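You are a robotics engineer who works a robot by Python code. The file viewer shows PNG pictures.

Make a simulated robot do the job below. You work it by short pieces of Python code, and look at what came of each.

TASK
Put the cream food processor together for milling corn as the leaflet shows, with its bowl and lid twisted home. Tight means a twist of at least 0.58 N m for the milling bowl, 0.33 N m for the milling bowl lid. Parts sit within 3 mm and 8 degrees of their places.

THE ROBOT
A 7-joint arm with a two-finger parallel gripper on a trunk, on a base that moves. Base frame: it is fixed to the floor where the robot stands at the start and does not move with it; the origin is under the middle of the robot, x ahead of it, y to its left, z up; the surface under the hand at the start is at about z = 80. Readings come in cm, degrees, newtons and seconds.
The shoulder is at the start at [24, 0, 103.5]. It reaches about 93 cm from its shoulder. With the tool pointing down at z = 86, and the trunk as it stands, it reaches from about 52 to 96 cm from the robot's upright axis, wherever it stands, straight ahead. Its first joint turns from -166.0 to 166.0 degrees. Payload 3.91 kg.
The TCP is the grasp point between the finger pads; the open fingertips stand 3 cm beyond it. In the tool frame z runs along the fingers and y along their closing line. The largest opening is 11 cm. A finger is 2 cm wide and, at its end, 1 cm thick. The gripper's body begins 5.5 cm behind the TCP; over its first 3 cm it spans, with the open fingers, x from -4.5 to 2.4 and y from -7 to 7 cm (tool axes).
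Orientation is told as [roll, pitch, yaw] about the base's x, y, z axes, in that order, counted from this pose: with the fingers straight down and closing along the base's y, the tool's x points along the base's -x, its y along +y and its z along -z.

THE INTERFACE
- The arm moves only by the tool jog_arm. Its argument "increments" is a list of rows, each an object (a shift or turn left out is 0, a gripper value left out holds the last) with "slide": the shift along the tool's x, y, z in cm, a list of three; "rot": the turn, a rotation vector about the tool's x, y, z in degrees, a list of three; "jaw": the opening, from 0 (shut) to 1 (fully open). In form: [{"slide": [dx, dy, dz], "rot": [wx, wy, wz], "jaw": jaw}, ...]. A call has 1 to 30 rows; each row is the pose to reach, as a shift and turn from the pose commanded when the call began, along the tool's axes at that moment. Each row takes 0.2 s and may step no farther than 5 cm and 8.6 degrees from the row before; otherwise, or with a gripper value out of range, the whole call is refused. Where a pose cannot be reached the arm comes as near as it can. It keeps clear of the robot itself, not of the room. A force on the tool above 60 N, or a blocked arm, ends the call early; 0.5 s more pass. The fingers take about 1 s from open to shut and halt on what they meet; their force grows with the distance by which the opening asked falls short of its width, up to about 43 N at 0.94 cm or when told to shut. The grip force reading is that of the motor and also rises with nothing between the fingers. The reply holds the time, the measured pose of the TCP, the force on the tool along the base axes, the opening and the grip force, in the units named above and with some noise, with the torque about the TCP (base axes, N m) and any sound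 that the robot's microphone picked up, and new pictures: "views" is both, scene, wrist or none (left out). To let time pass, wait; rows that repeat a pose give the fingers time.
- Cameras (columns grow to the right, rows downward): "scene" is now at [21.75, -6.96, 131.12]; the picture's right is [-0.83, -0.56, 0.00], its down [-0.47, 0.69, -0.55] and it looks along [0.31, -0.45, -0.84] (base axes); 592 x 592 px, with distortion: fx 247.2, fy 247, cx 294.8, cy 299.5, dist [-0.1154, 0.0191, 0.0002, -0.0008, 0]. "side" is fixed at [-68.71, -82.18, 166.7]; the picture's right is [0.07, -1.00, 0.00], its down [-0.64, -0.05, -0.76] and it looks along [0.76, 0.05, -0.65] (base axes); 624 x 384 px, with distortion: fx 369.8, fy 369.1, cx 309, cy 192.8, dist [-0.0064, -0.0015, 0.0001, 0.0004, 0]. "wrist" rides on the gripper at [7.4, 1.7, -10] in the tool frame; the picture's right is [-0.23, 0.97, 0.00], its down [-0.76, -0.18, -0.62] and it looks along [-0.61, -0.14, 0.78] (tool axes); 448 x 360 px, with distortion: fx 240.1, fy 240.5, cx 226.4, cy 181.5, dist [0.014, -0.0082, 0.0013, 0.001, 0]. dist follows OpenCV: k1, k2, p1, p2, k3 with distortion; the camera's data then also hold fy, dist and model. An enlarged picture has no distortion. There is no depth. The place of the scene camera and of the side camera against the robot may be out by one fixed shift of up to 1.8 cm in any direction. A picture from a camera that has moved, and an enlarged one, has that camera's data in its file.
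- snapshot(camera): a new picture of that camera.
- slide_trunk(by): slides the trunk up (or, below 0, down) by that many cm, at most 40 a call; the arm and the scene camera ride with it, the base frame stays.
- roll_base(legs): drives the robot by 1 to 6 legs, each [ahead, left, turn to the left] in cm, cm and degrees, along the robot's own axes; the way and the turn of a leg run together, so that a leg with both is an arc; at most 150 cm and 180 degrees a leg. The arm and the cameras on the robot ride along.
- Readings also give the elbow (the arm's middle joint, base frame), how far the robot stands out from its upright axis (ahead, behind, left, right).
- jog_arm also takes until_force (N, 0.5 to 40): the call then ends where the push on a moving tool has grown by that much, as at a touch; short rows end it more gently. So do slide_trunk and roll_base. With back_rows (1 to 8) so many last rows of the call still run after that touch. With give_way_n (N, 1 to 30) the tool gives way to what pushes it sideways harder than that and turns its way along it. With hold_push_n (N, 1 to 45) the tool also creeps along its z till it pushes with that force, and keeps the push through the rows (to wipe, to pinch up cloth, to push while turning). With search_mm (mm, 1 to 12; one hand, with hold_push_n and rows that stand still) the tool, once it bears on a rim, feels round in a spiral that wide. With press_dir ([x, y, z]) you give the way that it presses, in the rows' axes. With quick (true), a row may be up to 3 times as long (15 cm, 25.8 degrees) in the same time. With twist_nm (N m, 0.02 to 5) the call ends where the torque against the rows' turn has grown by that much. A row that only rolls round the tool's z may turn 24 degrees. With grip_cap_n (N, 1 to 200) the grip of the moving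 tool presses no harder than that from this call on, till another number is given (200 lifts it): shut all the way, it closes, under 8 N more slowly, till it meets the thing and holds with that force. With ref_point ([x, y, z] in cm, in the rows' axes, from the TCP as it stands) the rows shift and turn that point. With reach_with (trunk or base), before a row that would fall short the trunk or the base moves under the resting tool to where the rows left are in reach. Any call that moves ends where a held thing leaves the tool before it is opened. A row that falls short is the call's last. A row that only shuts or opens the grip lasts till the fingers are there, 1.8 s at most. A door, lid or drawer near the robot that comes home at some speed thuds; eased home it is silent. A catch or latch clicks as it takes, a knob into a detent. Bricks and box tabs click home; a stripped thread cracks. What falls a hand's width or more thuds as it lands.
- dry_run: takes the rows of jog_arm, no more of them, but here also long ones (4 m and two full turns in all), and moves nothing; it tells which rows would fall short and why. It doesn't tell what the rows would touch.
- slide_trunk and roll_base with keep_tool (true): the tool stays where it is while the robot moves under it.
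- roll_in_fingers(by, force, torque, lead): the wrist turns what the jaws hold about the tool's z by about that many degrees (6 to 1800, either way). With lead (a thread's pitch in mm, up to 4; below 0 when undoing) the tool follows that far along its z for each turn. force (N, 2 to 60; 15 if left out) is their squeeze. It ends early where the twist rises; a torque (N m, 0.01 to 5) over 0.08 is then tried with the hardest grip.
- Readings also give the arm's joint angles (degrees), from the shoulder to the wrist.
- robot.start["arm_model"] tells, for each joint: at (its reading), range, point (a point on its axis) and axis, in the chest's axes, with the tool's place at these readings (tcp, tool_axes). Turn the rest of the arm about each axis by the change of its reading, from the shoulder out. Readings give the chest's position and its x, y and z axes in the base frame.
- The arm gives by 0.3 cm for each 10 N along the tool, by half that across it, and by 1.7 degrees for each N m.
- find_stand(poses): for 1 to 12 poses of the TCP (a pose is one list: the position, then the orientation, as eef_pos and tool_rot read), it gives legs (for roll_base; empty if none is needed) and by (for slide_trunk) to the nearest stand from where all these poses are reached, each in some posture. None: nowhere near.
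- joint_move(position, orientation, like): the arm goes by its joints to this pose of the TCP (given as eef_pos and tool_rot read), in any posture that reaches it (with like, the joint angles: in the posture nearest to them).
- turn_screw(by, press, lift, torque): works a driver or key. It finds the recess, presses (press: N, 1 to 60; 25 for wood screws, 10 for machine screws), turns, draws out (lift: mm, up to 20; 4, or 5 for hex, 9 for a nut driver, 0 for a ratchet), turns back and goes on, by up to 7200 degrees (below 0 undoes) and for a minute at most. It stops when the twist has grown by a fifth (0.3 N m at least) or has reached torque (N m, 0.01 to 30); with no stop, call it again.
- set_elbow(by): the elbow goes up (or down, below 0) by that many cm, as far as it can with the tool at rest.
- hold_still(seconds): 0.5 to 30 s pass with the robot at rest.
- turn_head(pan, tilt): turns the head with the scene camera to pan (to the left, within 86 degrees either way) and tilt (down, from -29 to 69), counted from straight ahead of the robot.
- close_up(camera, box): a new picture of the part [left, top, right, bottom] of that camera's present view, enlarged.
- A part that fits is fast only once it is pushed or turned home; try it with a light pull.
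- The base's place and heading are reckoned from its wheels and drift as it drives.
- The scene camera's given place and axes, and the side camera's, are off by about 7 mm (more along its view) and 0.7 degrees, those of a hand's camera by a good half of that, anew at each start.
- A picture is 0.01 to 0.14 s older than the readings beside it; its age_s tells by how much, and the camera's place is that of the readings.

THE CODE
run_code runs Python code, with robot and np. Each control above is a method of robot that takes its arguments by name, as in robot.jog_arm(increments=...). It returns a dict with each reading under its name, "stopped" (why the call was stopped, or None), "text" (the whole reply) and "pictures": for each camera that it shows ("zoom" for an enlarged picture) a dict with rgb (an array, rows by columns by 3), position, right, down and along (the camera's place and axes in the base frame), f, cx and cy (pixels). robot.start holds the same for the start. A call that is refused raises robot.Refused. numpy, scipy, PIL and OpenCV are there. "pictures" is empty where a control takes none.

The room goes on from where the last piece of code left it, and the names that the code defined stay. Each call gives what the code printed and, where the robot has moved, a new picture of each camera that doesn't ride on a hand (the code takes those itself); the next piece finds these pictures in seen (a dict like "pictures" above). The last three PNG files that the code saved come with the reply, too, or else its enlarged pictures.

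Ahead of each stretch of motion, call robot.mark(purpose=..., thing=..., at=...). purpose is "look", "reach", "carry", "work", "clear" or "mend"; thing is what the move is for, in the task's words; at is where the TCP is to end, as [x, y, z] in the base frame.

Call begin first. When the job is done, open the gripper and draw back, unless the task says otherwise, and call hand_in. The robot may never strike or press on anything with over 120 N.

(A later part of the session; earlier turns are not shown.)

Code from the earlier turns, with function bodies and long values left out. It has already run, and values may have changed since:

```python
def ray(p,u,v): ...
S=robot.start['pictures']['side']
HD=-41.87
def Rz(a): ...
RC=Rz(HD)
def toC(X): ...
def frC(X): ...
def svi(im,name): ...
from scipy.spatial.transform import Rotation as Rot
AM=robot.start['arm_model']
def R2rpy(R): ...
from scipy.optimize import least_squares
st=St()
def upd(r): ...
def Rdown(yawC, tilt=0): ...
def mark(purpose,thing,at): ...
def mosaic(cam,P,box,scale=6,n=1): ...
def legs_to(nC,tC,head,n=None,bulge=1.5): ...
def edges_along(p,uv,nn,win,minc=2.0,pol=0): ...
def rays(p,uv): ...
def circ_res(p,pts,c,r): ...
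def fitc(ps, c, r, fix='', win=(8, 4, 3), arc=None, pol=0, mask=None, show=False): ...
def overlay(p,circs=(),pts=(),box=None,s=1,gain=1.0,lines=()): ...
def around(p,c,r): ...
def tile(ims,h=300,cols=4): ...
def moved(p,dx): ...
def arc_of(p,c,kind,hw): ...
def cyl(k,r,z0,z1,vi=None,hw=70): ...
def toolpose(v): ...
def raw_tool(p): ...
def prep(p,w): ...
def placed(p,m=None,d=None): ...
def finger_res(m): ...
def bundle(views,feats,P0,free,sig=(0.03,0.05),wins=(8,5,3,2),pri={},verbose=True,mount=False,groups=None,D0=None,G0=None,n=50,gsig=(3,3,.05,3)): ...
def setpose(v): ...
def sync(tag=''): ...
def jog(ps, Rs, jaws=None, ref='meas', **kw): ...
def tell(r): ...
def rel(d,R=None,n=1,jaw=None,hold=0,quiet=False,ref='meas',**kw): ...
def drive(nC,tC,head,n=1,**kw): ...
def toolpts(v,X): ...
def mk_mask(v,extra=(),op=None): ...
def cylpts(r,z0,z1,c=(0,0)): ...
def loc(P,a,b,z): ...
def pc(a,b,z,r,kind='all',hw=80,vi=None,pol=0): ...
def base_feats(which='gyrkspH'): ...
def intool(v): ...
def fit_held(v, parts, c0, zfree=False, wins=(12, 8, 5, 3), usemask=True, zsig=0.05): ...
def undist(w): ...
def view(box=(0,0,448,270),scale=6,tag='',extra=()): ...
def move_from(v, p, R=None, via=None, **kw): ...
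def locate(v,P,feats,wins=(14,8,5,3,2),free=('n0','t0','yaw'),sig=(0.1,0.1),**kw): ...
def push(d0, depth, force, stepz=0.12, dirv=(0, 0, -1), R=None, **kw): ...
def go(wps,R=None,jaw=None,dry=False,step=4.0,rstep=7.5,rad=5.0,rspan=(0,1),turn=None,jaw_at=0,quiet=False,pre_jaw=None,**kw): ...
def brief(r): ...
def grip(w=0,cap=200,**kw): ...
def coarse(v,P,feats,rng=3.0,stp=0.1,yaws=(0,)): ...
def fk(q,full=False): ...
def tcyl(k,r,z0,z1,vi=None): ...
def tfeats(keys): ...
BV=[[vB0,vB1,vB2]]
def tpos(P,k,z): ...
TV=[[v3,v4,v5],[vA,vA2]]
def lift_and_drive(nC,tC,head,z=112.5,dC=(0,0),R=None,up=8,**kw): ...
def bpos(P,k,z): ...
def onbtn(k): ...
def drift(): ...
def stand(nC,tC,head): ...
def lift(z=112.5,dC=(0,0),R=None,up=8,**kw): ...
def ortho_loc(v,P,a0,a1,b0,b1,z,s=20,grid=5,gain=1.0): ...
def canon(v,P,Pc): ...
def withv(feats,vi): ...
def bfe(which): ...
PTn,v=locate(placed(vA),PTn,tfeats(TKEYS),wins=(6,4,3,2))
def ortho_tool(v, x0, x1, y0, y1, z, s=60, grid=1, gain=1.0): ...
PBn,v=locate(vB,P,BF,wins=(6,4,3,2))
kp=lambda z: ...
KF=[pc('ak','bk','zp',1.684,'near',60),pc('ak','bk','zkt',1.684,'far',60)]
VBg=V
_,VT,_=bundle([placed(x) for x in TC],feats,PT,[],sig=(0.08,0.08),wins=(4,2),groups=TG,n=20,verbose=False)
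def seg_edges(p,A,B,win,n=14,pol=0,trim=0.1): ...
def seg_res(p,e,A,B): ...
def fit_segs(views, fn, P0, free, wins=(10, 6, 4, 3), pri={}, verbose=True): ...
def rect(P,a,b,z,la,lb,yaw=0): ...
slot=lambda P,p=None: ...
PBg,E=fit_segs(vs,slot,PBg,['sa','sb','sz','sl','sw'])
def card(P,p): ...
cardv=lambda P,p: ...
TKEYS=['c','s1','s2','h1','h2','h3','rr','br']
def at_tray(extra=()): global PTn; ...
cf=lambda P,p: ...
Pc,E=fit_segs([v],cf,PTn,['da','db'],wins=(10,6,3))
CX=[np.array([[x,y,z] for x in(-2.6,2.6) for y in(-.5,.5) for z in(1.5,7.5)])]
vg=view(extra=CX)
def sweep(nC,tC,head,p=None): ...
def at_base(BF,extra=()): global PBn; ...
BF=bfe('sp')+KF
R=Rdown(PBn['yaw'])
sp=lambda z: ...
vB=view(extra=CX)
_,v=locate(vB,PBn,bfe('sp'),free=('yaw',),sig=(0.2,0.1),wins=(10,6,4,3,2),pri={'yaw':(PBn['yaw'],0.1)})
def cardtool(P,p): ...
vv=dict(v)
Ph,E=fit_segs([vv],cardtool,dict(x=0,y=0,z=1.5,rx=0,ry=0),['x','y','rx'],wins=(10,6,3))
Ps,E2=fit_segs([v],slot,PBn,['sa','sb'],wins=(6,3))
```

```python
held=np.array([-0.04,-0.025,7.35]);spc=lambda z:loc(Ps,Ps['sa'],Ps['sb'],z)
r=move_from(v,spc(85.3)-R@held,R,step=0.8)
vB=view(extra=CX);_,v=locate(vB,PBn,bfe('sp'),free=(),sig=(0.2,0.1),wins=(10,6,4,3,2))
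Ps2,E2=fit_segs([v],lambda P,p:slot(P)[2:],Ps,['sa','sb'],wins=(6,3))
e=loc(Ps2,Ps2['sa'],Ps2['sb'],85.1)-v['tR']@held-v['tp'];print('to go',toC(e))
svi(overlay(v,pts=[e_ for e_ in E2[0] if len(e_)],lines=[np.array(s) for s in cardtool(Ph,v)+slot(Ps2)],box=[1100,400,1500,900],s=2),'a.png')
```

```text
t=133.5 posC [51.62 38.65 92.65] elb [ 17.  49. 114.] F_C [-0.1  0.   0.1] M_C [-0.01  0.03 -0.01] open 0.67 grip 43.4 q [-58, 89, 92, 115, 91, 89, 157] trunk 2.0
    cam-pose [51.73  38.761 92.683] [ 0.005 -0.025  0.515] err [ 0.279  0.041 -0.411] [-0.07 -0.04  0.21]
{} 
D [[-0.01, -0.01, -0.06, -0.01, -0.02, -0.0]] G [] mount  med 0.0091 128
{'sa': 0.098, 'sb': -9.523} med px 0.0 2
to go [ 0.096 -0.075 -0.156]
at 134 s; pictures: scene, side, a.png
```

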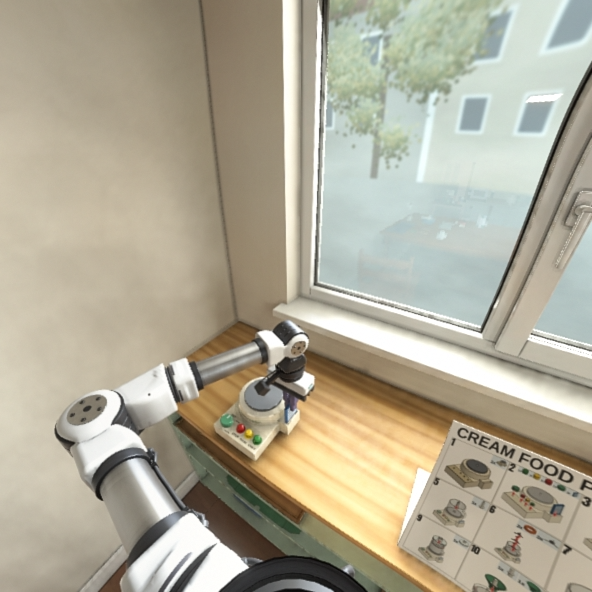

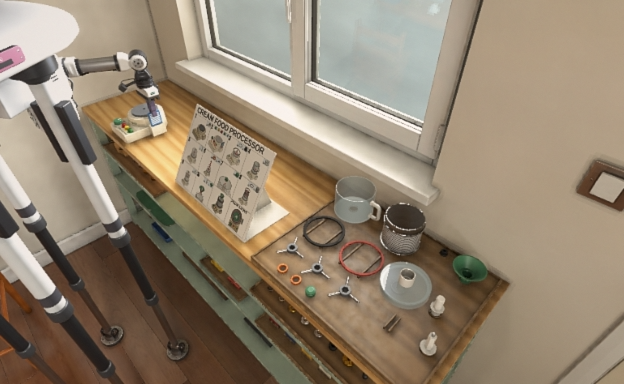

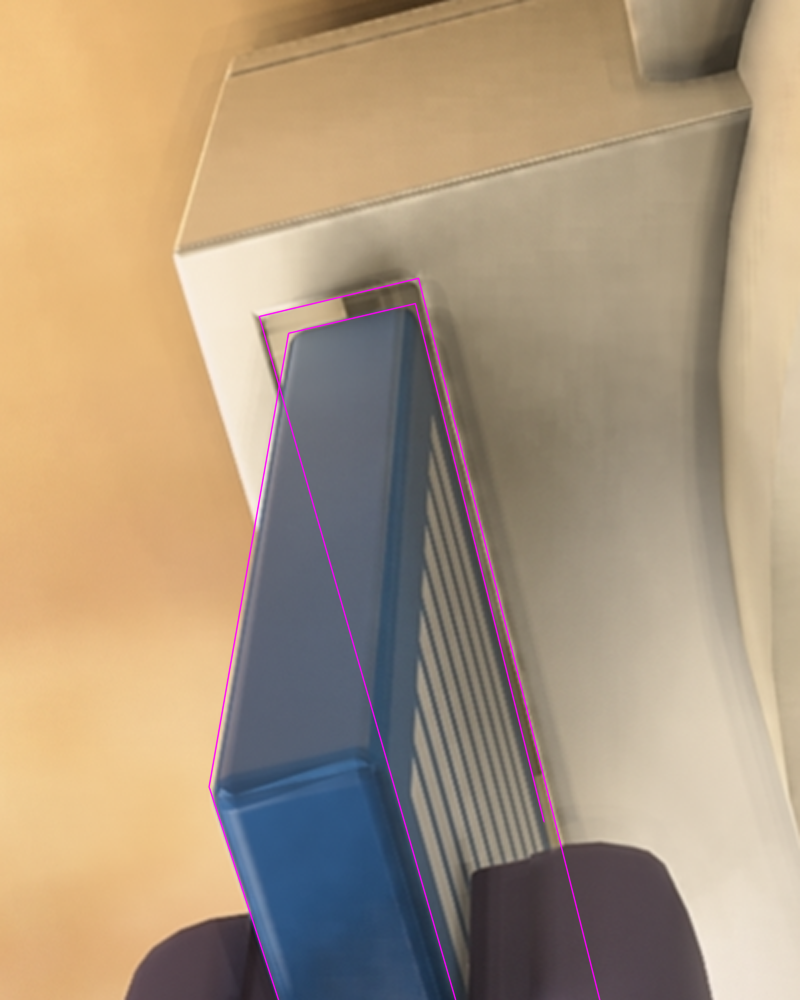

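```python
mark('work','filter card',spc(80.9)-R@held)
e2=frC([0.06,-0.07,-0.15])
r=push(e2,5.0,14,stepz=0.22)
vB=view(extra=CX);_,v=locate(vB,PBn,bfe('sp'),free=(),sig=(0.2,0.1),wins=(10,6,4,3,2));print('foot',toC(v['tp']+v['tR']@held),toC(spc(80.9)))
svi(overlay(v,lines=[np.array(s) for s in cardtool(Ph,v)+slot(Ps2)],box=[1000,400,1700,1200],s=1.2),'a.png')
```

```text
t=138.6 posC [51.75 38.6  88.64] elb [ 17.  49. 112.] F_C [0.  0.8 3. ] M_C [-0.01 -0.01  0.01] open 0.67 grip 42.8 q [-58, 87, 96, 114, 96, 86, 157] trunk 2.0
   STOP: stopped in row 23: the force on the tool changed by as much as was asked; the commanded pose now lies on the row's line, as far along as the tool got {}
    cam-pose [51.89  38.696 88.687] [ 0.123 -0.083  0.46 ] err [0. 0. 0.] [0. 0. 0.]
{} 
D [[0.0, 0.02, -0.05, -0.01, 0.02, 0.0]] G [] mount  med 0.0088 94
foot [51.876 38.659 81.271] [51.832 38.605 80.9  ]
at 139 s; pictures: scene, side, a.png
```

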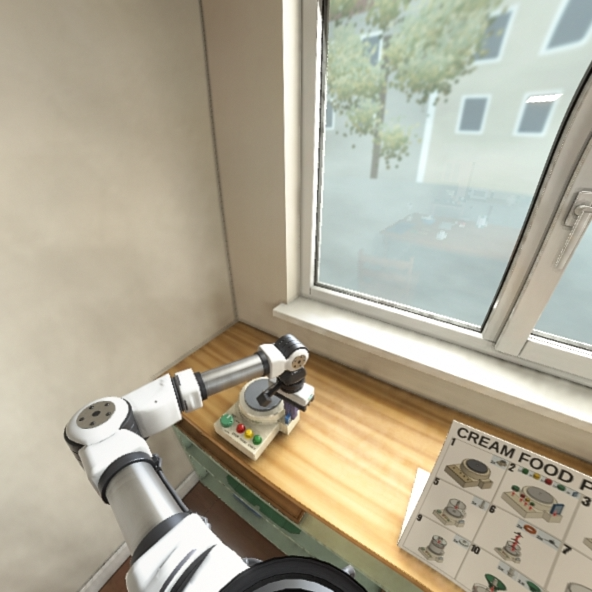

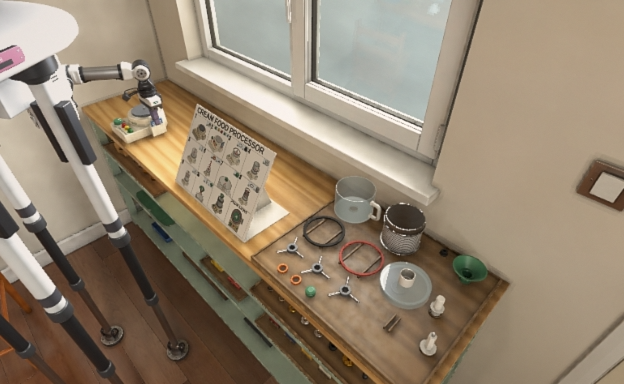

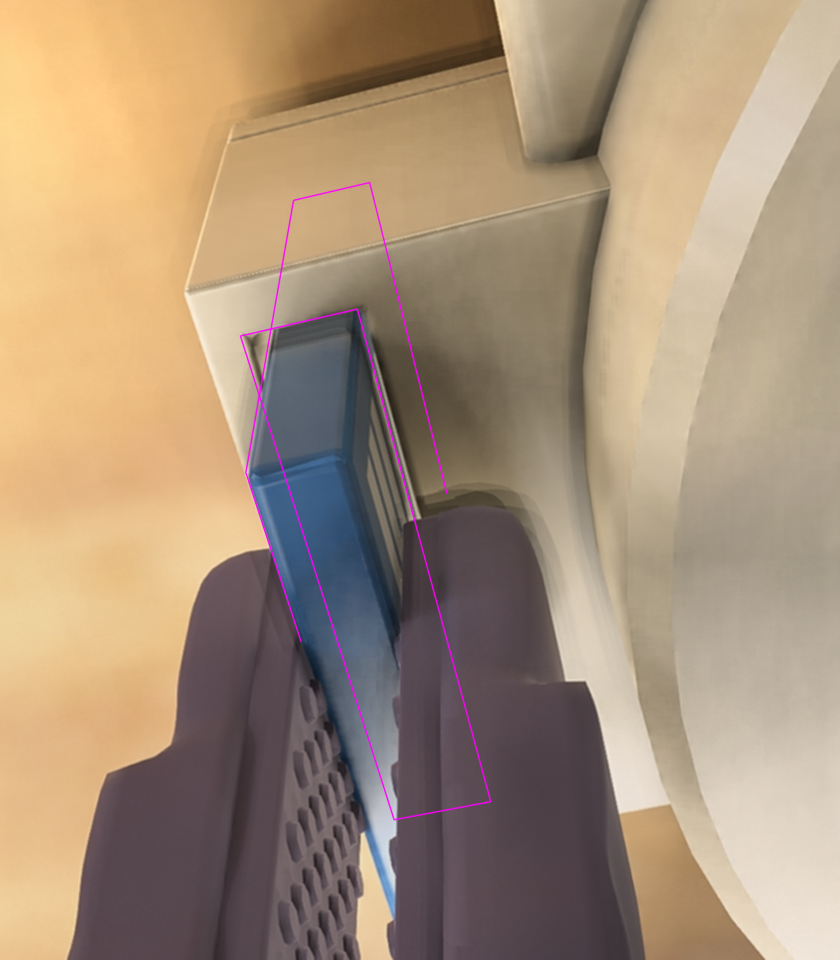

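```python
_,vv=locate(BV[-1][1],PBn,bfe('sp'),free=(),sig=(0.2,0.1),wins=(6,4,3,2))
def floorseg(P,p): return [(loc(P,P['sa']+P['sl']/2,P['sb']+0.35,P['fz']),loc(P,P['sa']+P['sl']/2,P['sb']-0.0,P['fz']))]
o,d=ray(vv,1369,729);nC_=frC(Rz(PBn['yaw'])@[1,0,0]);A=loc(Ps,Ps['sa']+2.6,-9.5,0);s_=((A-o)@nC_)/(d@nC_);print('floor z from hover',(o+s_*d)[2])
P=dict(PBg);P['fz']=81.0
vs=[VBg[i] for i in (1,3,6,7)]
def floorseg2(P,p): return [(loc(P,P['sa']+P['sl']/2,P['sb']+0.5,P['fz']),loc(P,P['sa']+P['sl']/2,P['sb']+0.25,P['fz']))]
for p in vs: fit_segs([p],floorseg2,P,['fz'],wins=(12,6,3))
svi(tile([overlay(p,lines=[np.array(s) for s in rect(P,P['sa'],P['sb'],81.2,5.2,1.0)],box=around(p,loc(PBg,0,-9.5,85),3.3),s=3) for p in vs],600,2),'a.png')
```

```text
{} 
D [[0.08, -0.02, -0.07, 0.03, -0.07, -0.0]] G [] mount  med 0.0093 129
floor z from hover 81.0810691088883
{'fz': 81.112} med px 0.11 14
{'fz': 81.065} med px 0.07 15
{'fz': 81.067} med px 0.18 15
{'fz': 81.043} med px 0.08 15
at 139 s; pictures: a.png
```

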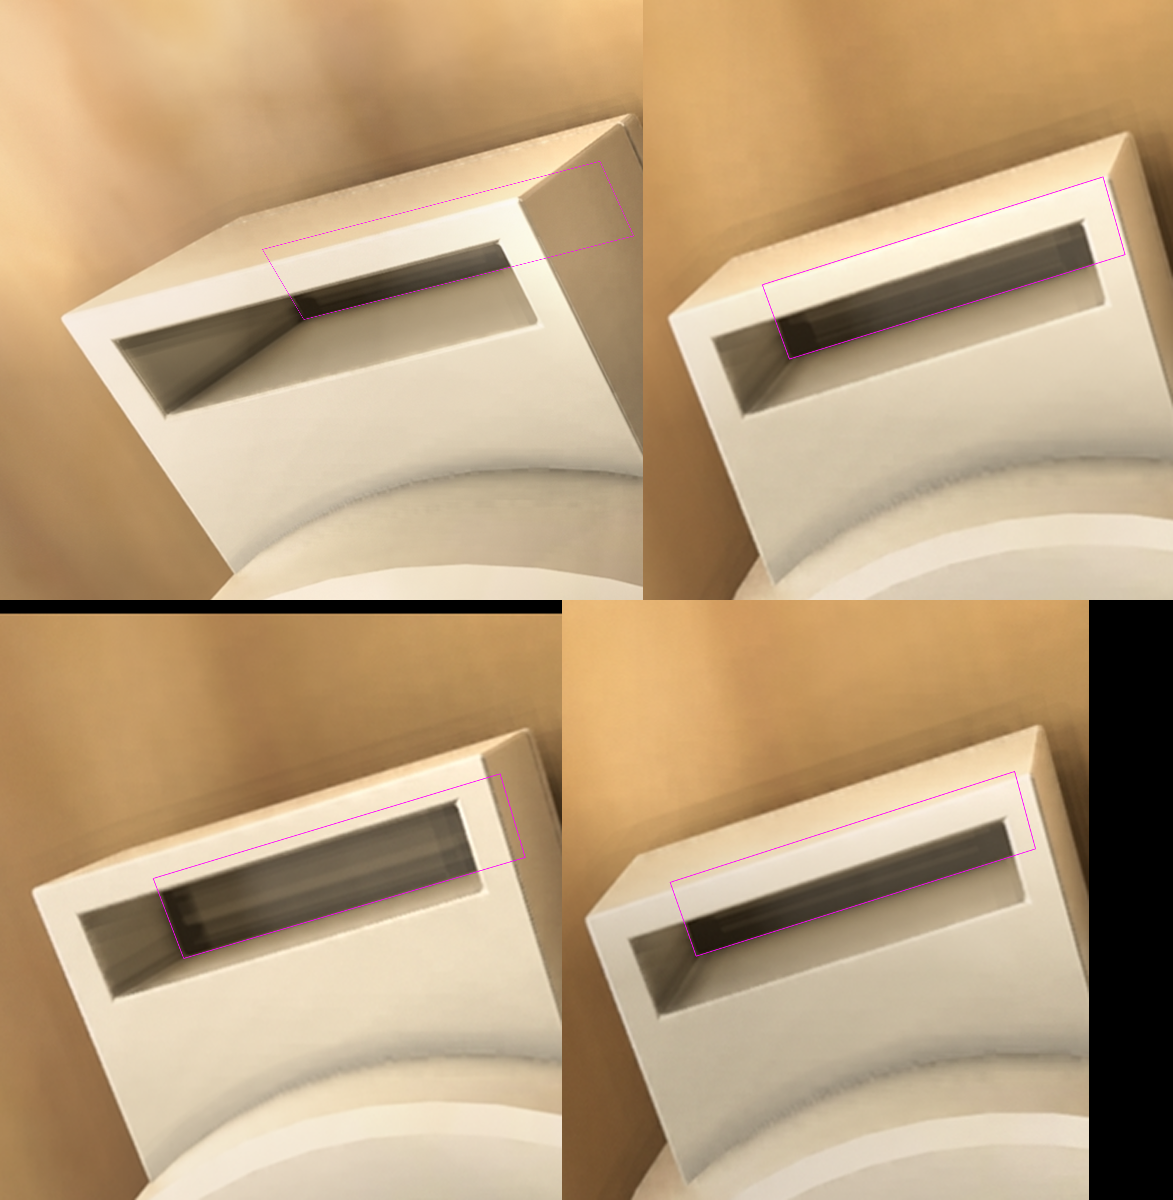

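```python
r=push(np.array([0,0,-0.2]),1.1,24,stepz=0.12)
vB=view(extra=CX);_,v=locate(vB,PBn,bfe('sp'),free=(),sig=(0.2,0.1),wins=(10,6,4,3,2));print('foot',toC(v['tp']+v['tR']@held))
svi(overlay(v,lines=[np.array(s) for s in cardtool(Ph,v)+slot(Ps2)],box=[1000,400,1700,1200],s=1.2),'a.png')
```

```text
t=141.4 posC [51.78 38.62 88.64] elb [ 17.  49. 112.] F_C [-4.  -0.6  5. ] M_C [-0.01  0.   -0.01] open 0.67 grip 42.6 q [-58, 87, 96, 114, 95, 85, 157] trunk 2.0
   STOP: stopped in row 11: the force on the tool changed by as much as was asked; the commanded pose now lies on the row's line, as far along as the tool got {}
    cam-pose [51.886 38.619 88.647] [0.024 0.094 0.564] err [0. 0. 0.] [0. 0. 0.]
{} 
D [[-0.03, 0.04, 0.05, 0.01, -0.01, 0.0]] G [] mount  med 0.0076 91
foot [51.824 38.611 81.346]
at 141 s; pictures: scene, side, a.png
```

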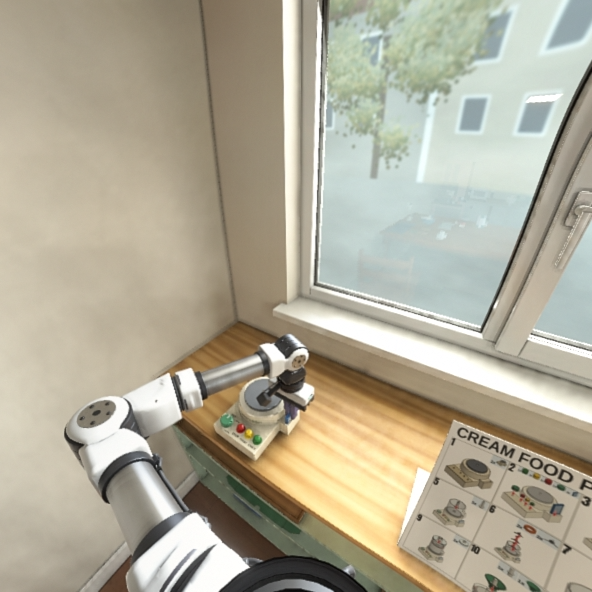

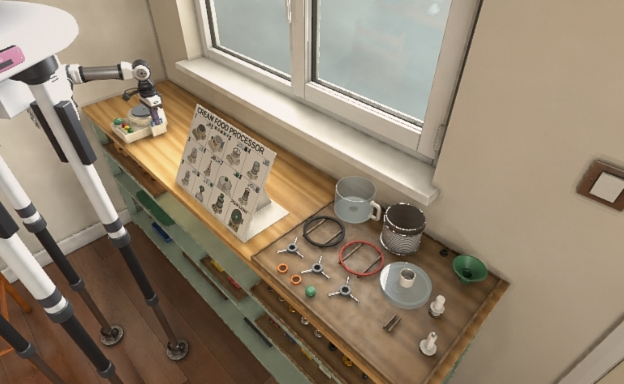

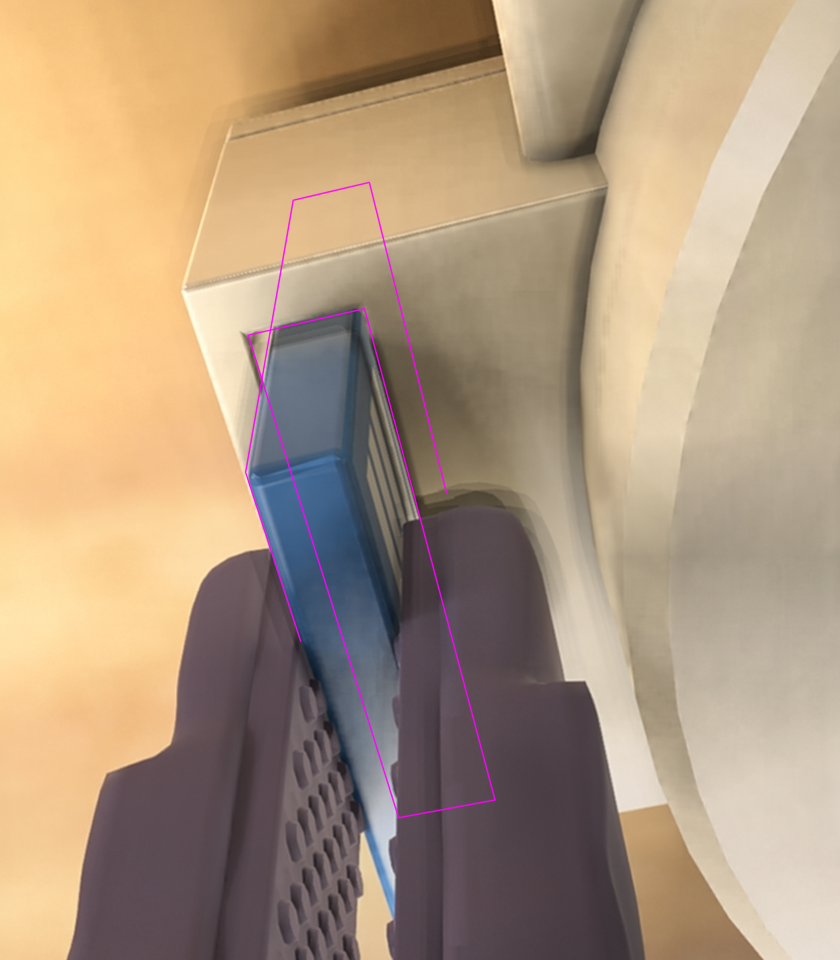

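```python
mark('clear','filter card',frC([50,40,110]))
p=st.cp.copy()
r=go([p+[0,0,7],frC([49,39,110])],Rdown(45),pre_jaw=1.3,jaw=2.4,jaw_at=0.5,rspan=(0.25,1))
vB=view();BV[-1].append(vB);_,v=locate(vB,PBn,bfe('sp')+KF,free=(),sig=(0.2,0.1),wins=(10,6,4,3,2))
P=dict(PBn);P.update(cz=86.95,cb=PBn['sb']);
cardB=lambda P,p=None:rect(P,0.03,P['cb'],P['cz'],4.95,0.78)
P,E=fit_segs([v],lambda P,p:[cardB(P)[i] for i in (0,3)],P,['cz'],wins=(8,4,3))
svi(overlay(v,lines=[np.array(s) for s in cardB(P)],box=around(v,loc(PBn,0,-9.5,86),3.5),s=2.5),'a.png')
def posture(pC,R,stand_,qs=None,trunk=None):
    # canonical counter coordinates (drift taken out)
    b=[*frC([stand_[0],stand_[1],0])[:2],stand_[2]];Rb=Rz(b[2]);tr=13.2-st.r['trunk travel left (down, up)'][1] if trunk is None else trunk
    ch=np.array([b[0],b[1],0])+Rb@np.array([14,0,103.5+tr]);pl=Rb.T@(frC(pC)-ch);Rl=Rb.T@R;lo,hi=np.array(AM['range']).T
    qs=np.array([-55,90,100,110,95,83,80.]) if qs is None else qs;w=np.array([1,3,3,1,1,1,0.01])*0.003
    f=lambda q:(lambda a,b_:np.r_[a-pl,Rot.from_matrix(b_@Rl.T).as_rotvec()*30,(q-qs)*w])(*fk(q))
    s=least_squares(f,np.clip(qs,lo+1,hi-1),bounds=(lo,hi));tcp,Rt_,pts=fk(s.x,True)
    W=lambda X:toC(ch+np.asarray(X)@Rb.T)
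    return s.x,np.linalg.norm(s.fun[:6]),W(pts),W(tcp),RC.T@Rb@Rt_
LEAF=np.array([[43+15*u,t,80.3+26.5*u] for u in np.linspace(0,1,14) for t in np.linspace(-38.6,5,23)])
def clearance(pts,tcp,Rt_):
    out={}
    def seg(a,b,r): 
        u=np.clip((LEAF-a)@(b-a)/((b-a)@(b-a)),0,1);return np.linalg.norm(LEAF-a-u[:,None]*(b-a),axis=1).min()-r
    out['upper']=seg(pts[1],pts[3],6.5);out['fore']=seg(pts[3],pts[5],5.5);out['hand']=seg(pts[5],tcp-Rt_[:,2]*6,8);out['cam']=seg(tcp+Rt_@[8,2,-11],tcp+Rt_@[9,2,-12],4)
    return {k:round(float(x),1) for k,x in out.items()}
def test(pC,R,stand_,**kw):
    q,err,pts,tcp,Rt_=posture(pC,R,stand_,**kw);print(stand_,'q',q.round().astype(int).tolist(),'err %.2f'%err,'elbow',pts[3].round(0),clearance(pts,tcp,Rt_))
test([51.9+1.8,-86.8,88.1],Rdown(1),(-2.2,-35.5,-84.8))
for s_ in ((-3,-24,-70),(-3,-40,-58),(-3,-50,-50),(-3,-58,-43),(-6,-58,-43),(-3,-50,-65)): test([63.4,-59.2,84.8],Rdown(0),s_)
```

```text
t=145.0 posC [ 48.81  39.05 109.98] elb [ 14.  48. 124.] F_C [0.  0.3 0.4] M_C [ 0.03  0.01 -0.01] open 2.38 grip 0.0 q [-63, 104, 75, 114, 70, 98, 116] trunk 2.0
    cam-pose [ 48.781  39.006 110.025] [-0.077  0.211 45.128] err [-0.219  0.006  0.025] [-0.09  0.21  0.13]
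{} 
D [[-0.04, -0.03, -0.07, -0.04, -0.07, -0.26]] G [] mount  med 0.0131 375
{'cz': 87.32} med px 0.56 29
(-2.2, -35.5, -84.8) q [-50, 90, 99, 99, 91, 81, 87] err 0.00 elbow [ 52. -51. 114.] {'upper': 9.5, 'fore': 10.5, 'hand': 40.2, 'cam': 42.9}
(-3, -24, -70) q [-50, 88, 102, 99, 94, 79, 102] err 0.00 elbow [ 53. -25. 113.] {'upper': 1.2, 'fore': -2.5, 'hand': 13.4, 'cam': 14.7}
(-3, -40, -58) q [-56, 88, 103, 112, 97, 79, 107] err 0.00 elbow [ 50. -26. 113.] {'upper': 3.4, 'fore': -1.5, 'hand': 13.4, 'cam': 14.7}
(-3, -50, -50) q [-58, 88, 103, 116, 98, 79, 113] err 0.00 elbow [ 46. -28. 113.] {'upper': 6.4, 'fore': 0.2, 'hand': 13.4, 'cam': 14.7}
(-3, -58, -43) q [-59, 88, 103, 117, 98, 79, 119] err 0.00 elbow [ 43. -30. 113.] {'upper': 9.2, 'fore': 2.2, 'hand': 13.4, 'cam': 14.7}
(-6, -58, -43) q [-56, 88, 103, 111, 97, 79, 122] err 0.00 elbow [ 42. -31. 113.] {'upper': 10.6, 'fore': 3.2, 'hand': 13.4, 'cam': 14.7}
(-3, -50, -65) q [-80, 88, 103, 114, 97, 79, 122] err 0.00 elbow [ 42. -31. 113.] {'upper': 10.7, 'fore': 3.3, 'hand': 13.4, 'cam': 14.7}
at 145 s; pictures: scene, side, a.png
```

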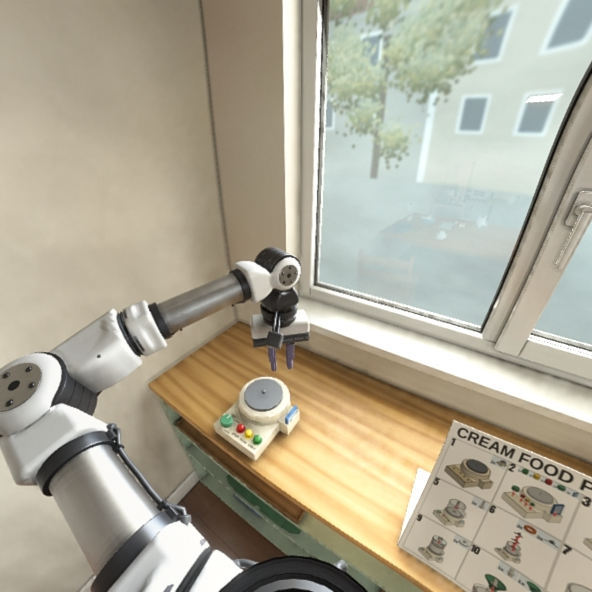

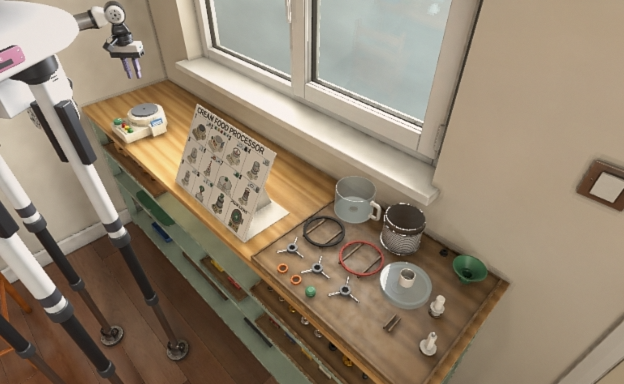

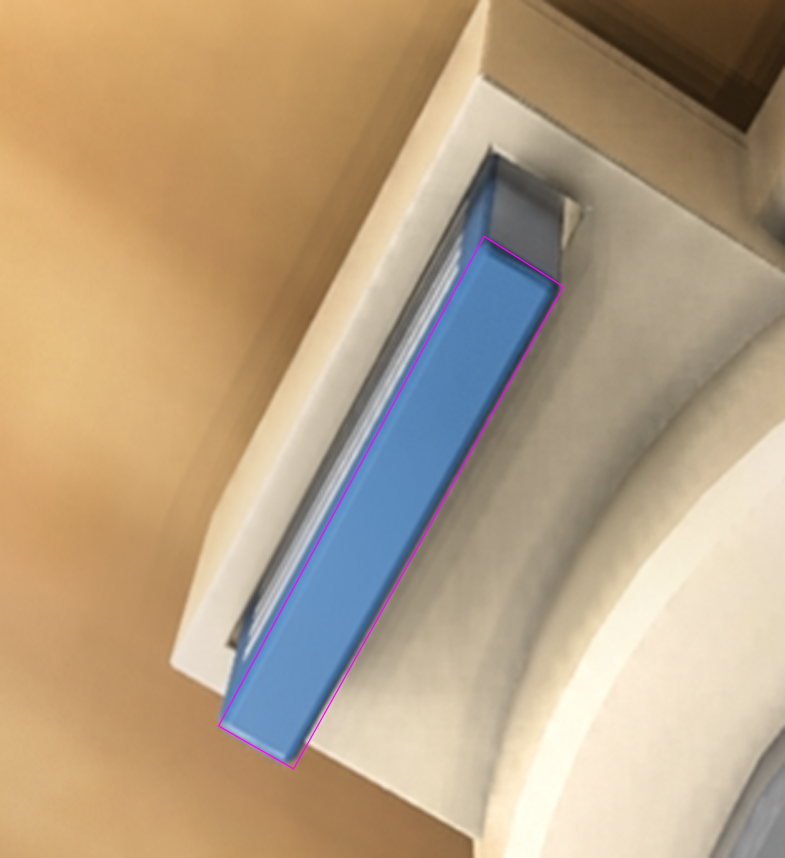

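```python
Hc=seen['scene'];Zh=mosaic('scene',Hc,[240,380,340,460],n=3);Zs=mosaic('side',S,[105,95,180,150],n=3)
svi(tile([overlay(Zh,box=[200,120,420,340],s=4),overlay(Zs,box=[220,90,400,270],s=5)],880,2),'a.png')
vv=VT[2];svi(overlay(vv,box=[820,430,1600,1020],s=1.5),'b.png')
```

```text
at 145 s; pictures: a.png, b.png
```

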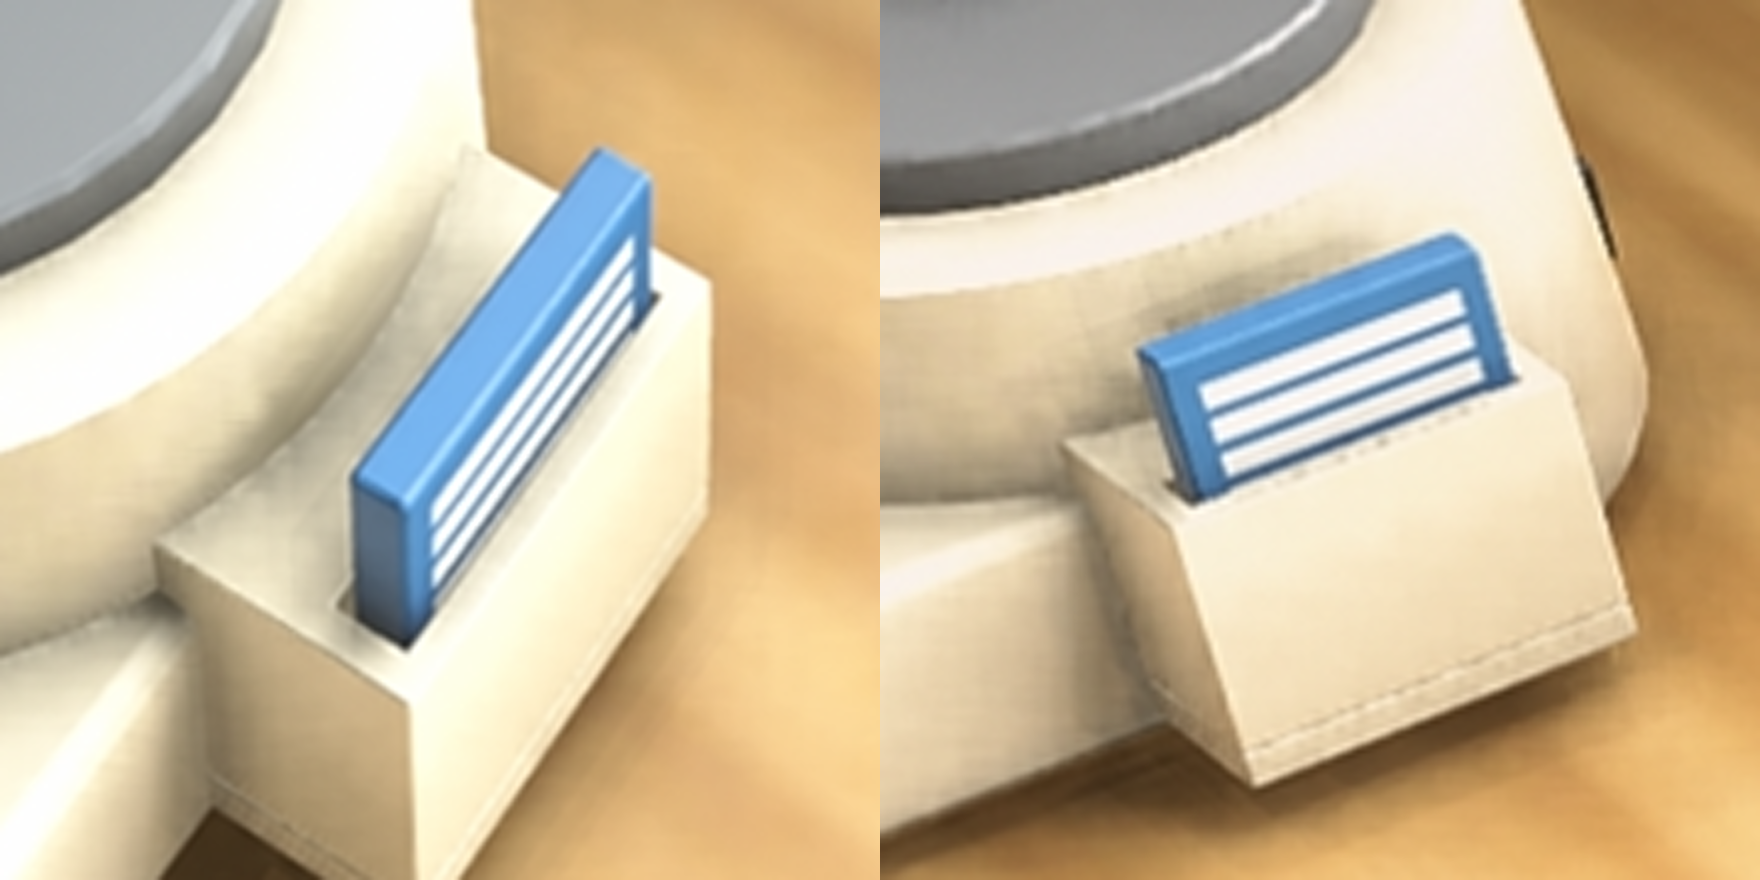

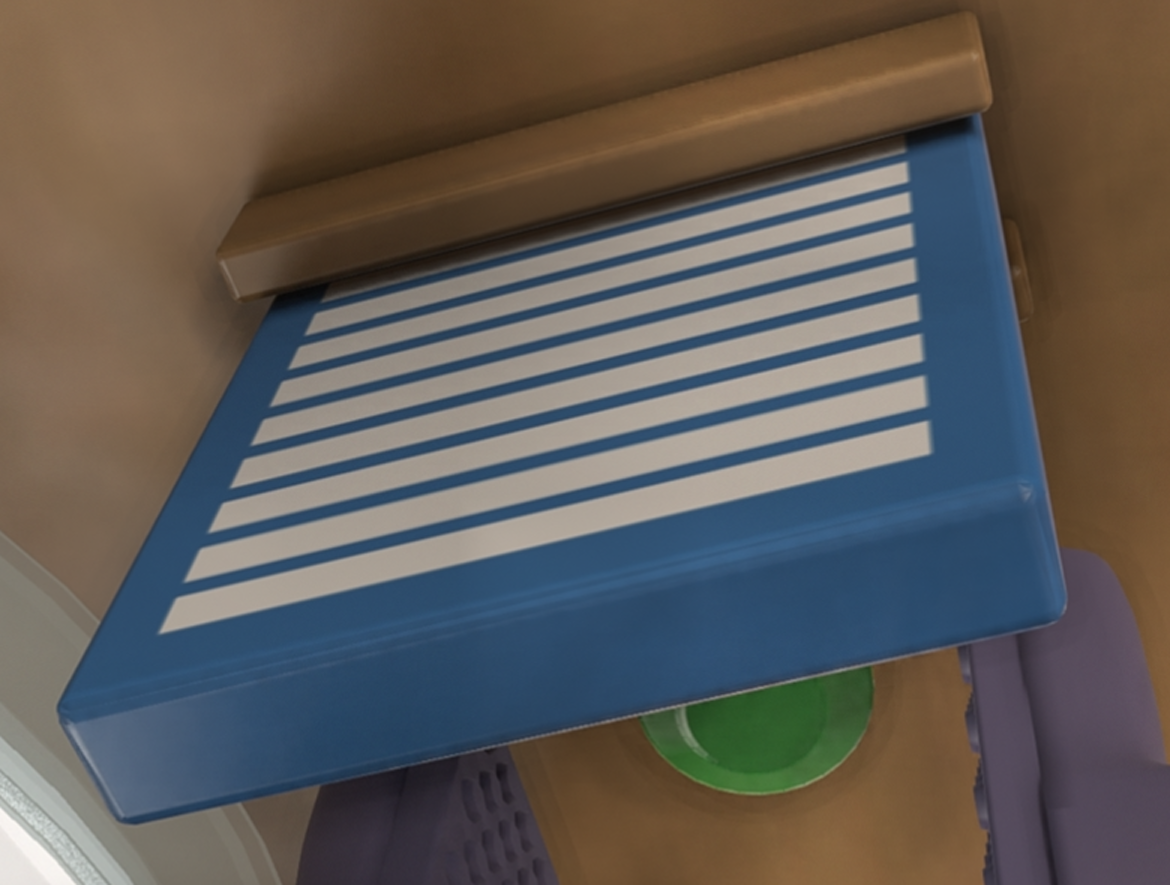

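```python
for qs in (np.array([-55,90,100,110,95,83,80.]),np.array([-50,108,122,110,95,60,80.]),np.array([55,90,-100,110,-95,83,0.])):
    print('--',qs)
    for nme,p,s_ in (('ring',[63.4,-59.2,84.8],(-3,-35,-63)),('ring',[63.4,-59.2,84.8],(-3,-50,-55)),('bowl',[72.5,-52,91],(-1,-50,-50)),('beater1',[51.6,-51.4,84],(-4,-15,-76)),('beater1',[51.6,-51.4,84],(-4,-40,-65)),('spacer',[44.8,-55,84],(-4,-15,-82)),('spacer',[44.8,-55,84],(-4,-30,-75))):
        print(nme,end=' ');test(p,Rdown(0),s_,qs=qs)
```

```text
-- [-55.  90. 100. 110.  95.  83.  80.]
ring (-3, -35, -63) q [-56, 88, 102, 109, 96, 79, 105] err 0.00 elbow [ 51. -26. 113.] {'upper': 2.7, 'fore': -1.9, 'hand': 13.4, 'cam': 14.7}
ring (-3, -50, -55) q [-66, 88, 103, 116, 98, 79, 116] err 0.00 elbow [ 45. -29. 113.] {'upper': 7.8, 'fore': 1.2, 'hand': 13.4, 'cam': 14.7}
bowl (-1, -50, -50) q [-61, 92, 97, 104, 89, 83, 129] err 0.00 elbow [ 47. -27. 116.] {'upper': 7.6, 'fore': 1.5, 'hand': 11.7, 'cam': 9.2}
beater1 (-4, -15, -76) q [-60, 87, 104, 117, 99, 79, 87] err 0.00 elbow [ 50. -16. 112.] {'upper': 3.3, 'fore': 0.9, 'hand': 4.8, 'cam': 8.8}
beater1 (-4, -40, -65) q [-86, 88, 107, 133, 104, 79, 108] err 0.00 elbow [ 37. -19. 112.] {'upper': 14.0, 'fore': 4.2, 'hand': 4.8, 'cam': 8.8}
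spacer (-4, -15, -82) q [-63, 87, 105, 123, 101, 79, 78] err 0.00 elbow [ 49. -20. 112.] {'upper': 4.1, 'fore': 5.0, 'hand': 8.7, 'cam': 15.2}
spacer (-4, -30, -75) q [-79, 88, 109, 137, 106, 79, 87] err 0.00 elbow [ 43. -20. 112.] {'upper': 8.7, 'fore': 7.0, 'hand': 8.7, 'cam': 15.2}
-- [-50. 108. 122. 110.  95.  60.  80.]
ring (-3, -35, -63) q [-48, 108, 120, 109, 80, 57, 106] err 0.00 elbow [ 52. -31. 124.] {'upper': 12.2, 'fore': 4.8, 'hand': 13.4, 'cam': 14.7}
ring (-3, -50, -55) q [-57, 109, 119, 116, 83, 56, 116] err 0.00 elbow [ 47. -34. 125.] {'upper': 14.7, 'fore': 6.3, 'hand': 13.4, 'cam': 14.7}
bowl (-1, -50, -50) q [-55, 113, 115, 104, 71, 62, 133] err 0.00 elbow [ 48. -31. 127.] {'upper': 16.5, 'fore': 7.5, 'hand': 11.7, 'cam': 9.2}
beater1 (-4, -15, -76) q [-51, 109, 120, 117, 85, 56, 86] err 0.00 elbow [ 50. -21. 125.] {'upper': 13.0, 'fore': 3.2, 'hand': 4.8, 'cam': 8.8}
beater1 (-4, -40, -65) q [-76, 110, 120, 133, 95, 54, 104] err 0.00 elbow [ 41. -24. 126.] {'upper': 18.7, 'fore': 5.5, 'hand': 4.8, 'cam': 8.8}
spacer (-4, -15, -82) q [-54, 109, 119, 123, 89, 55, 76] err 0.00 elbow [ 49. -25. 125.] {'upper': 13.9, 'fore': 8.2, 'hand': 8.7, 'cam': 15.2}
spacer (-4, -30, -75) q [-69, 110, 120, 137, 98, 55, 81] err 0.00 elbow [ 46. -26. 125.] {'upper': 15.8, 'fore': 9.4, 'hand': 8.7, 'cam': 15.2}
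-- [  55.   90. -100.  110.  -95.   83.    0.]
ring (-3, -35, -63) q [52, 88, -102, 109, -96, 79, -144] err 0.00 elbow [ 33. -77. 113.] {'upper': 30.3, 'fore': 15.9, 'hand': 13.4, 'cam': 14.7}
ring (-3, -50, -55) q [50, 88, -103, 116, -98, 79, -126] err 0.00 elbow [ 40. -86. 112.] {'upper': 33.6, 'fore': 15.9, 'hand': 13.4, 'cam': 14.7}
bowl (-1, -50, -50) q [42, 92, -96, 104, -89, 83, -126] err 0.00 elbow [ 49. -79. 116.] {'upper': 29.3, 'fore': 14.8, 'hand': 11.7, 'cam': 9.2}
beater1 (-4, -15, -76) q [57, 87, -104, 117, -99, 79, -153] err 0.00 elbow [ 19. -64. 112.] {'upper': 32.8, 'fore': 8.1, 'hand': 4.8, 'cam': 8.8}
beater1 (-4, -40, -65) q [47, 87, -107, 133, -104, 80, -115] err 0.00 elbow [ 34. -82. 112.] {'upper': 33.1, 'fore': 8.1, 'hand': 4.8, 'cam': 8.8}
spacer (-4, -15, -82) q [60, 87, -105, 123, -101, 79, -156] err 0.00 elbow [ 11. -66. 112.] {'upper': 35.4, 'fore': 13.9, 'hand': 8.7, 'cam': 15.2}
spacer (-4, -30, -75) q [58, 87, -108, 137, -106, 80, -132] err 0.00 elbow [ 19. -79. 112.] {'upper': 34.1, 'fore': 13.9, 'hand': 8.7, 'cam': 15.2}
at 145 s; pictures: none, as the robot has not moved
```

```python
mark('reach','black ring',tpos(PTn,'br',84.8)+frC([0,-6.1,0]))
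def other(r):
    w=robot.snapshot(camera='wrist')['pictures']['wrist'];upd(r);st.p,st.R=raw_tool(w);st.w=w;tell(r);return r
r=other(robot.set_elbow(by=10))
sweep(-3,-45,-58)
q,err,pts,tcp,Rt_=posture([63.4,-59.2,84.8],Rdown(0),(-3,-45,-58),qs=st.q+[0,-13,28,0,0,0,0]);print(q.round(),clearance(pts,tcp,Rt_))
```

```text
t=146.1 posC [ 48.77  38.88 109.79] elb [ 13.  43. 134.] F_C [-0.1 -0.6  0.1] M_C [-0.01  0.01  0.01] open 2.38 grip 0.0 q [-66, 122, 85, 114, 59, 82, 123] trunk 2.0
    cam-pose [ 48.878  39.076 109.831] [ 0.041  0.138 45.023] err [-0.122  0.076 -0.169] [0.03 0.14 0.02]
swing: max n 68.0, nearest to leaflet top 5.6, end [ 61.3 -61.4]
[-57. 106. 116. 114.  85.  60. 111.] {'upper': 12.1, 'fore': 4.5, 'hand': 13.4, 'cam': 14.7}
at 146 s; pictures: scene, side
```

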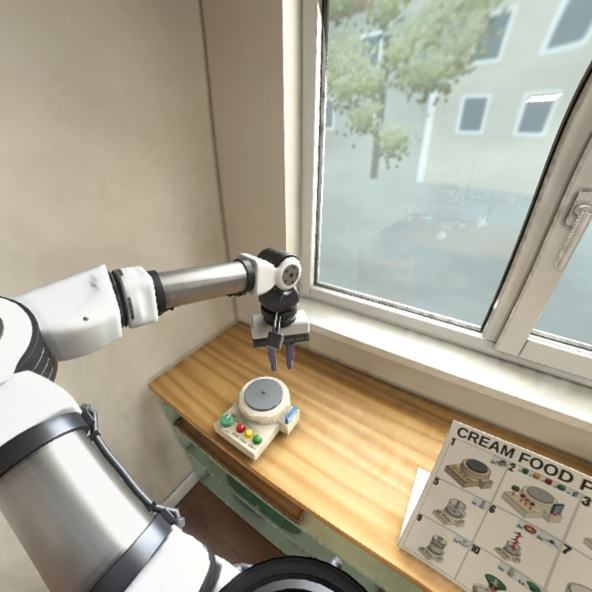

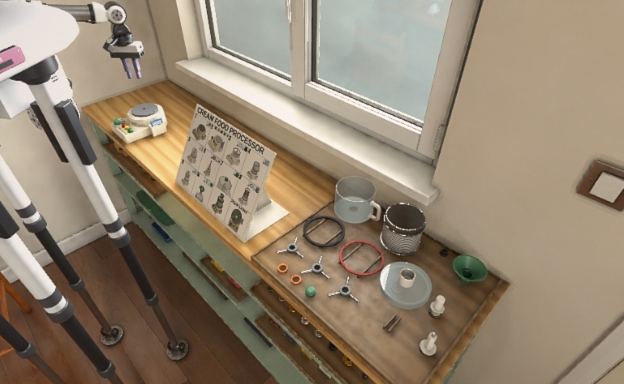

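```python
r=go([st.cp+frC([2,1,2.5])],Rdown(52))
sweep(-3,-45,-57)
r=stand(-3,-45,-57)
v=at_tray();svi(overlay(v,[f[0](PTn) for f in tfeats(TKEYS)],s=0.5),'a.png')
```

```text
t=146.7 posC [ 50.7   39.99 112.44] elb [ 15.  44. 133.] F_C [-0.1 -0.1  0.5] M_C [0.   0.01 0.02] open 2.38 grip 0.1 q [-63, 120, 83, 108, 59, 87, 117] trunk 2.0
    cam-pose [ 50.638  39.962 112.526] [-0.036  0.272 51.893] err [-0.362 -0.038  0.026] [-0.08  0.26 -0.11]
swing: max n 70.1, nearest to leaflet top 7.7, end [ 63.7 -61.2]
peak n 2.1
t=150.8 posC [ 61.3  -61.55 112.46] elb [ 41. -31. 133.] F_C [ 0.4 -0.   0.4] M_C [-0.01 -0.01  0.01] open 2.38 grip 0.0 q [-63, 120, 83, 108, 59, 87, 117] trunk 2.0
    cam-pose [ 61.401 -61.448 112.435] [-0.099 -0.016  1.362] err [-0.26   0.255  0.024] [ 0.15  0.23 -0.11]
baseC [ -5.101 -44.725] -57.7
coarse [ 1.88 -0.1   0.5   0.  ]
{'n0': 53.122, 't0': -71.598, 'yaw': 0.011} 
D [[-0.0, -0.0, 0.06, 0.06, 0.03, 0.0]] G [] mount  med 0.008 180
at 151 s; pictures: scene, side, a.png
```

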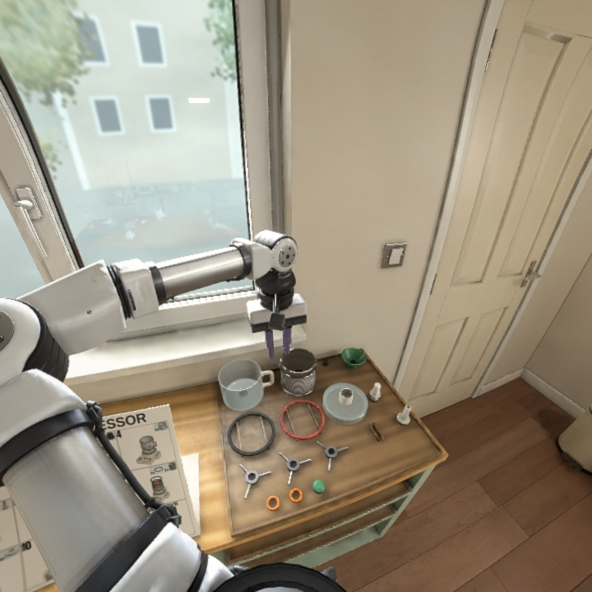

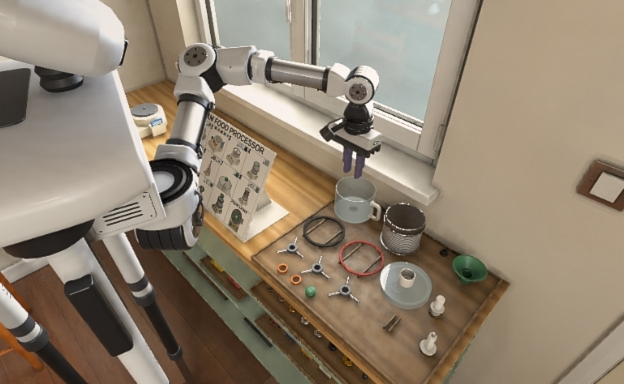

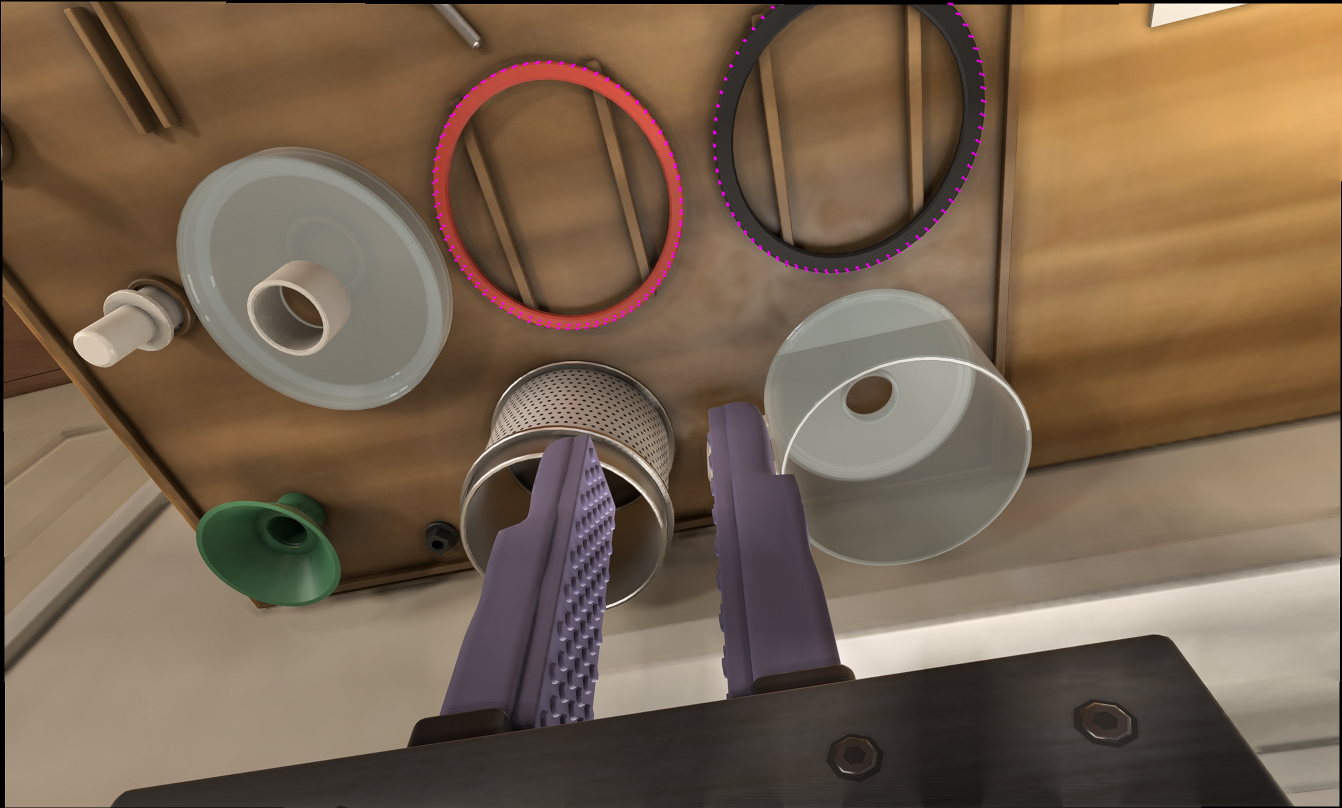

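```python
def now_clear():
    tcp,Rt_,pts=fk(st.q,True);ch=np.array(st.r['chest position']);Rb=Rz(st.base[2]);d=np.r_[drift(),0]
    W=lambda X:toC(ch+np.asarray(X)@Rb.T)-d
    c=clearance(W(pts),W(tcp),RC.T@Rb@Rt_);print('clear',c);return c
R=Rdown(PTn['yaw'])
gp=lambda P,z:loc(P,P['bra'],P['brb']-6.1,z)
r=move_from(v,gp(PTn,92),R,via=[gp(PTn,100)],jaw=2.0);now_clear()
vA2=view();TV[-1].append(vA2);_,v=locate(vA2,PTn,tfeats(TKEYS),free=(),sig=(0.2,0.1));print(toC(v['tp']),toC(gp(PTn,92)),R2rpy(v['tR']))
svi(overlay(v,[f[0](PTn) for f in tfeats(TKEYS)],s=0.5),'b.png')
svi(overlay(v,box=[1250,450,2500,1300],gain=1.8),'a.png')
```

```text
t=152.9 posC [ 61.24 -59.05  91.92] elb [ 44. -28. 120.] F_C [ 0.1 -0.1  0.1] M_C [ 0.03  0.01 -0.02] open 1.98 grip 0.1 q [-63, 99, 99, 116, 85, 78, 113] trunk 2.0
    cam-pose [ 61.365 -58.944  91.738] [-0.029  0.18  -0.11 ] err [-0.411  0.025 -0.164] [ 0.31  0.41 -0.23]
clear {'upper': 10.8, 'fore': 5.5, 'hand': 13.3, 'cam': 14.7}
{} 
D [[0.09, 0.02, 0.23, -0.14, 0.12, -0.06]] G [] mount  med 0.0066 154
[ 61.37  -58.912  92.038] [ 61.477 -58.755  92.   ] [ -0.215   0.178 -42.045]
at 153 s; pictures: scene, side, b.png, a.png
```

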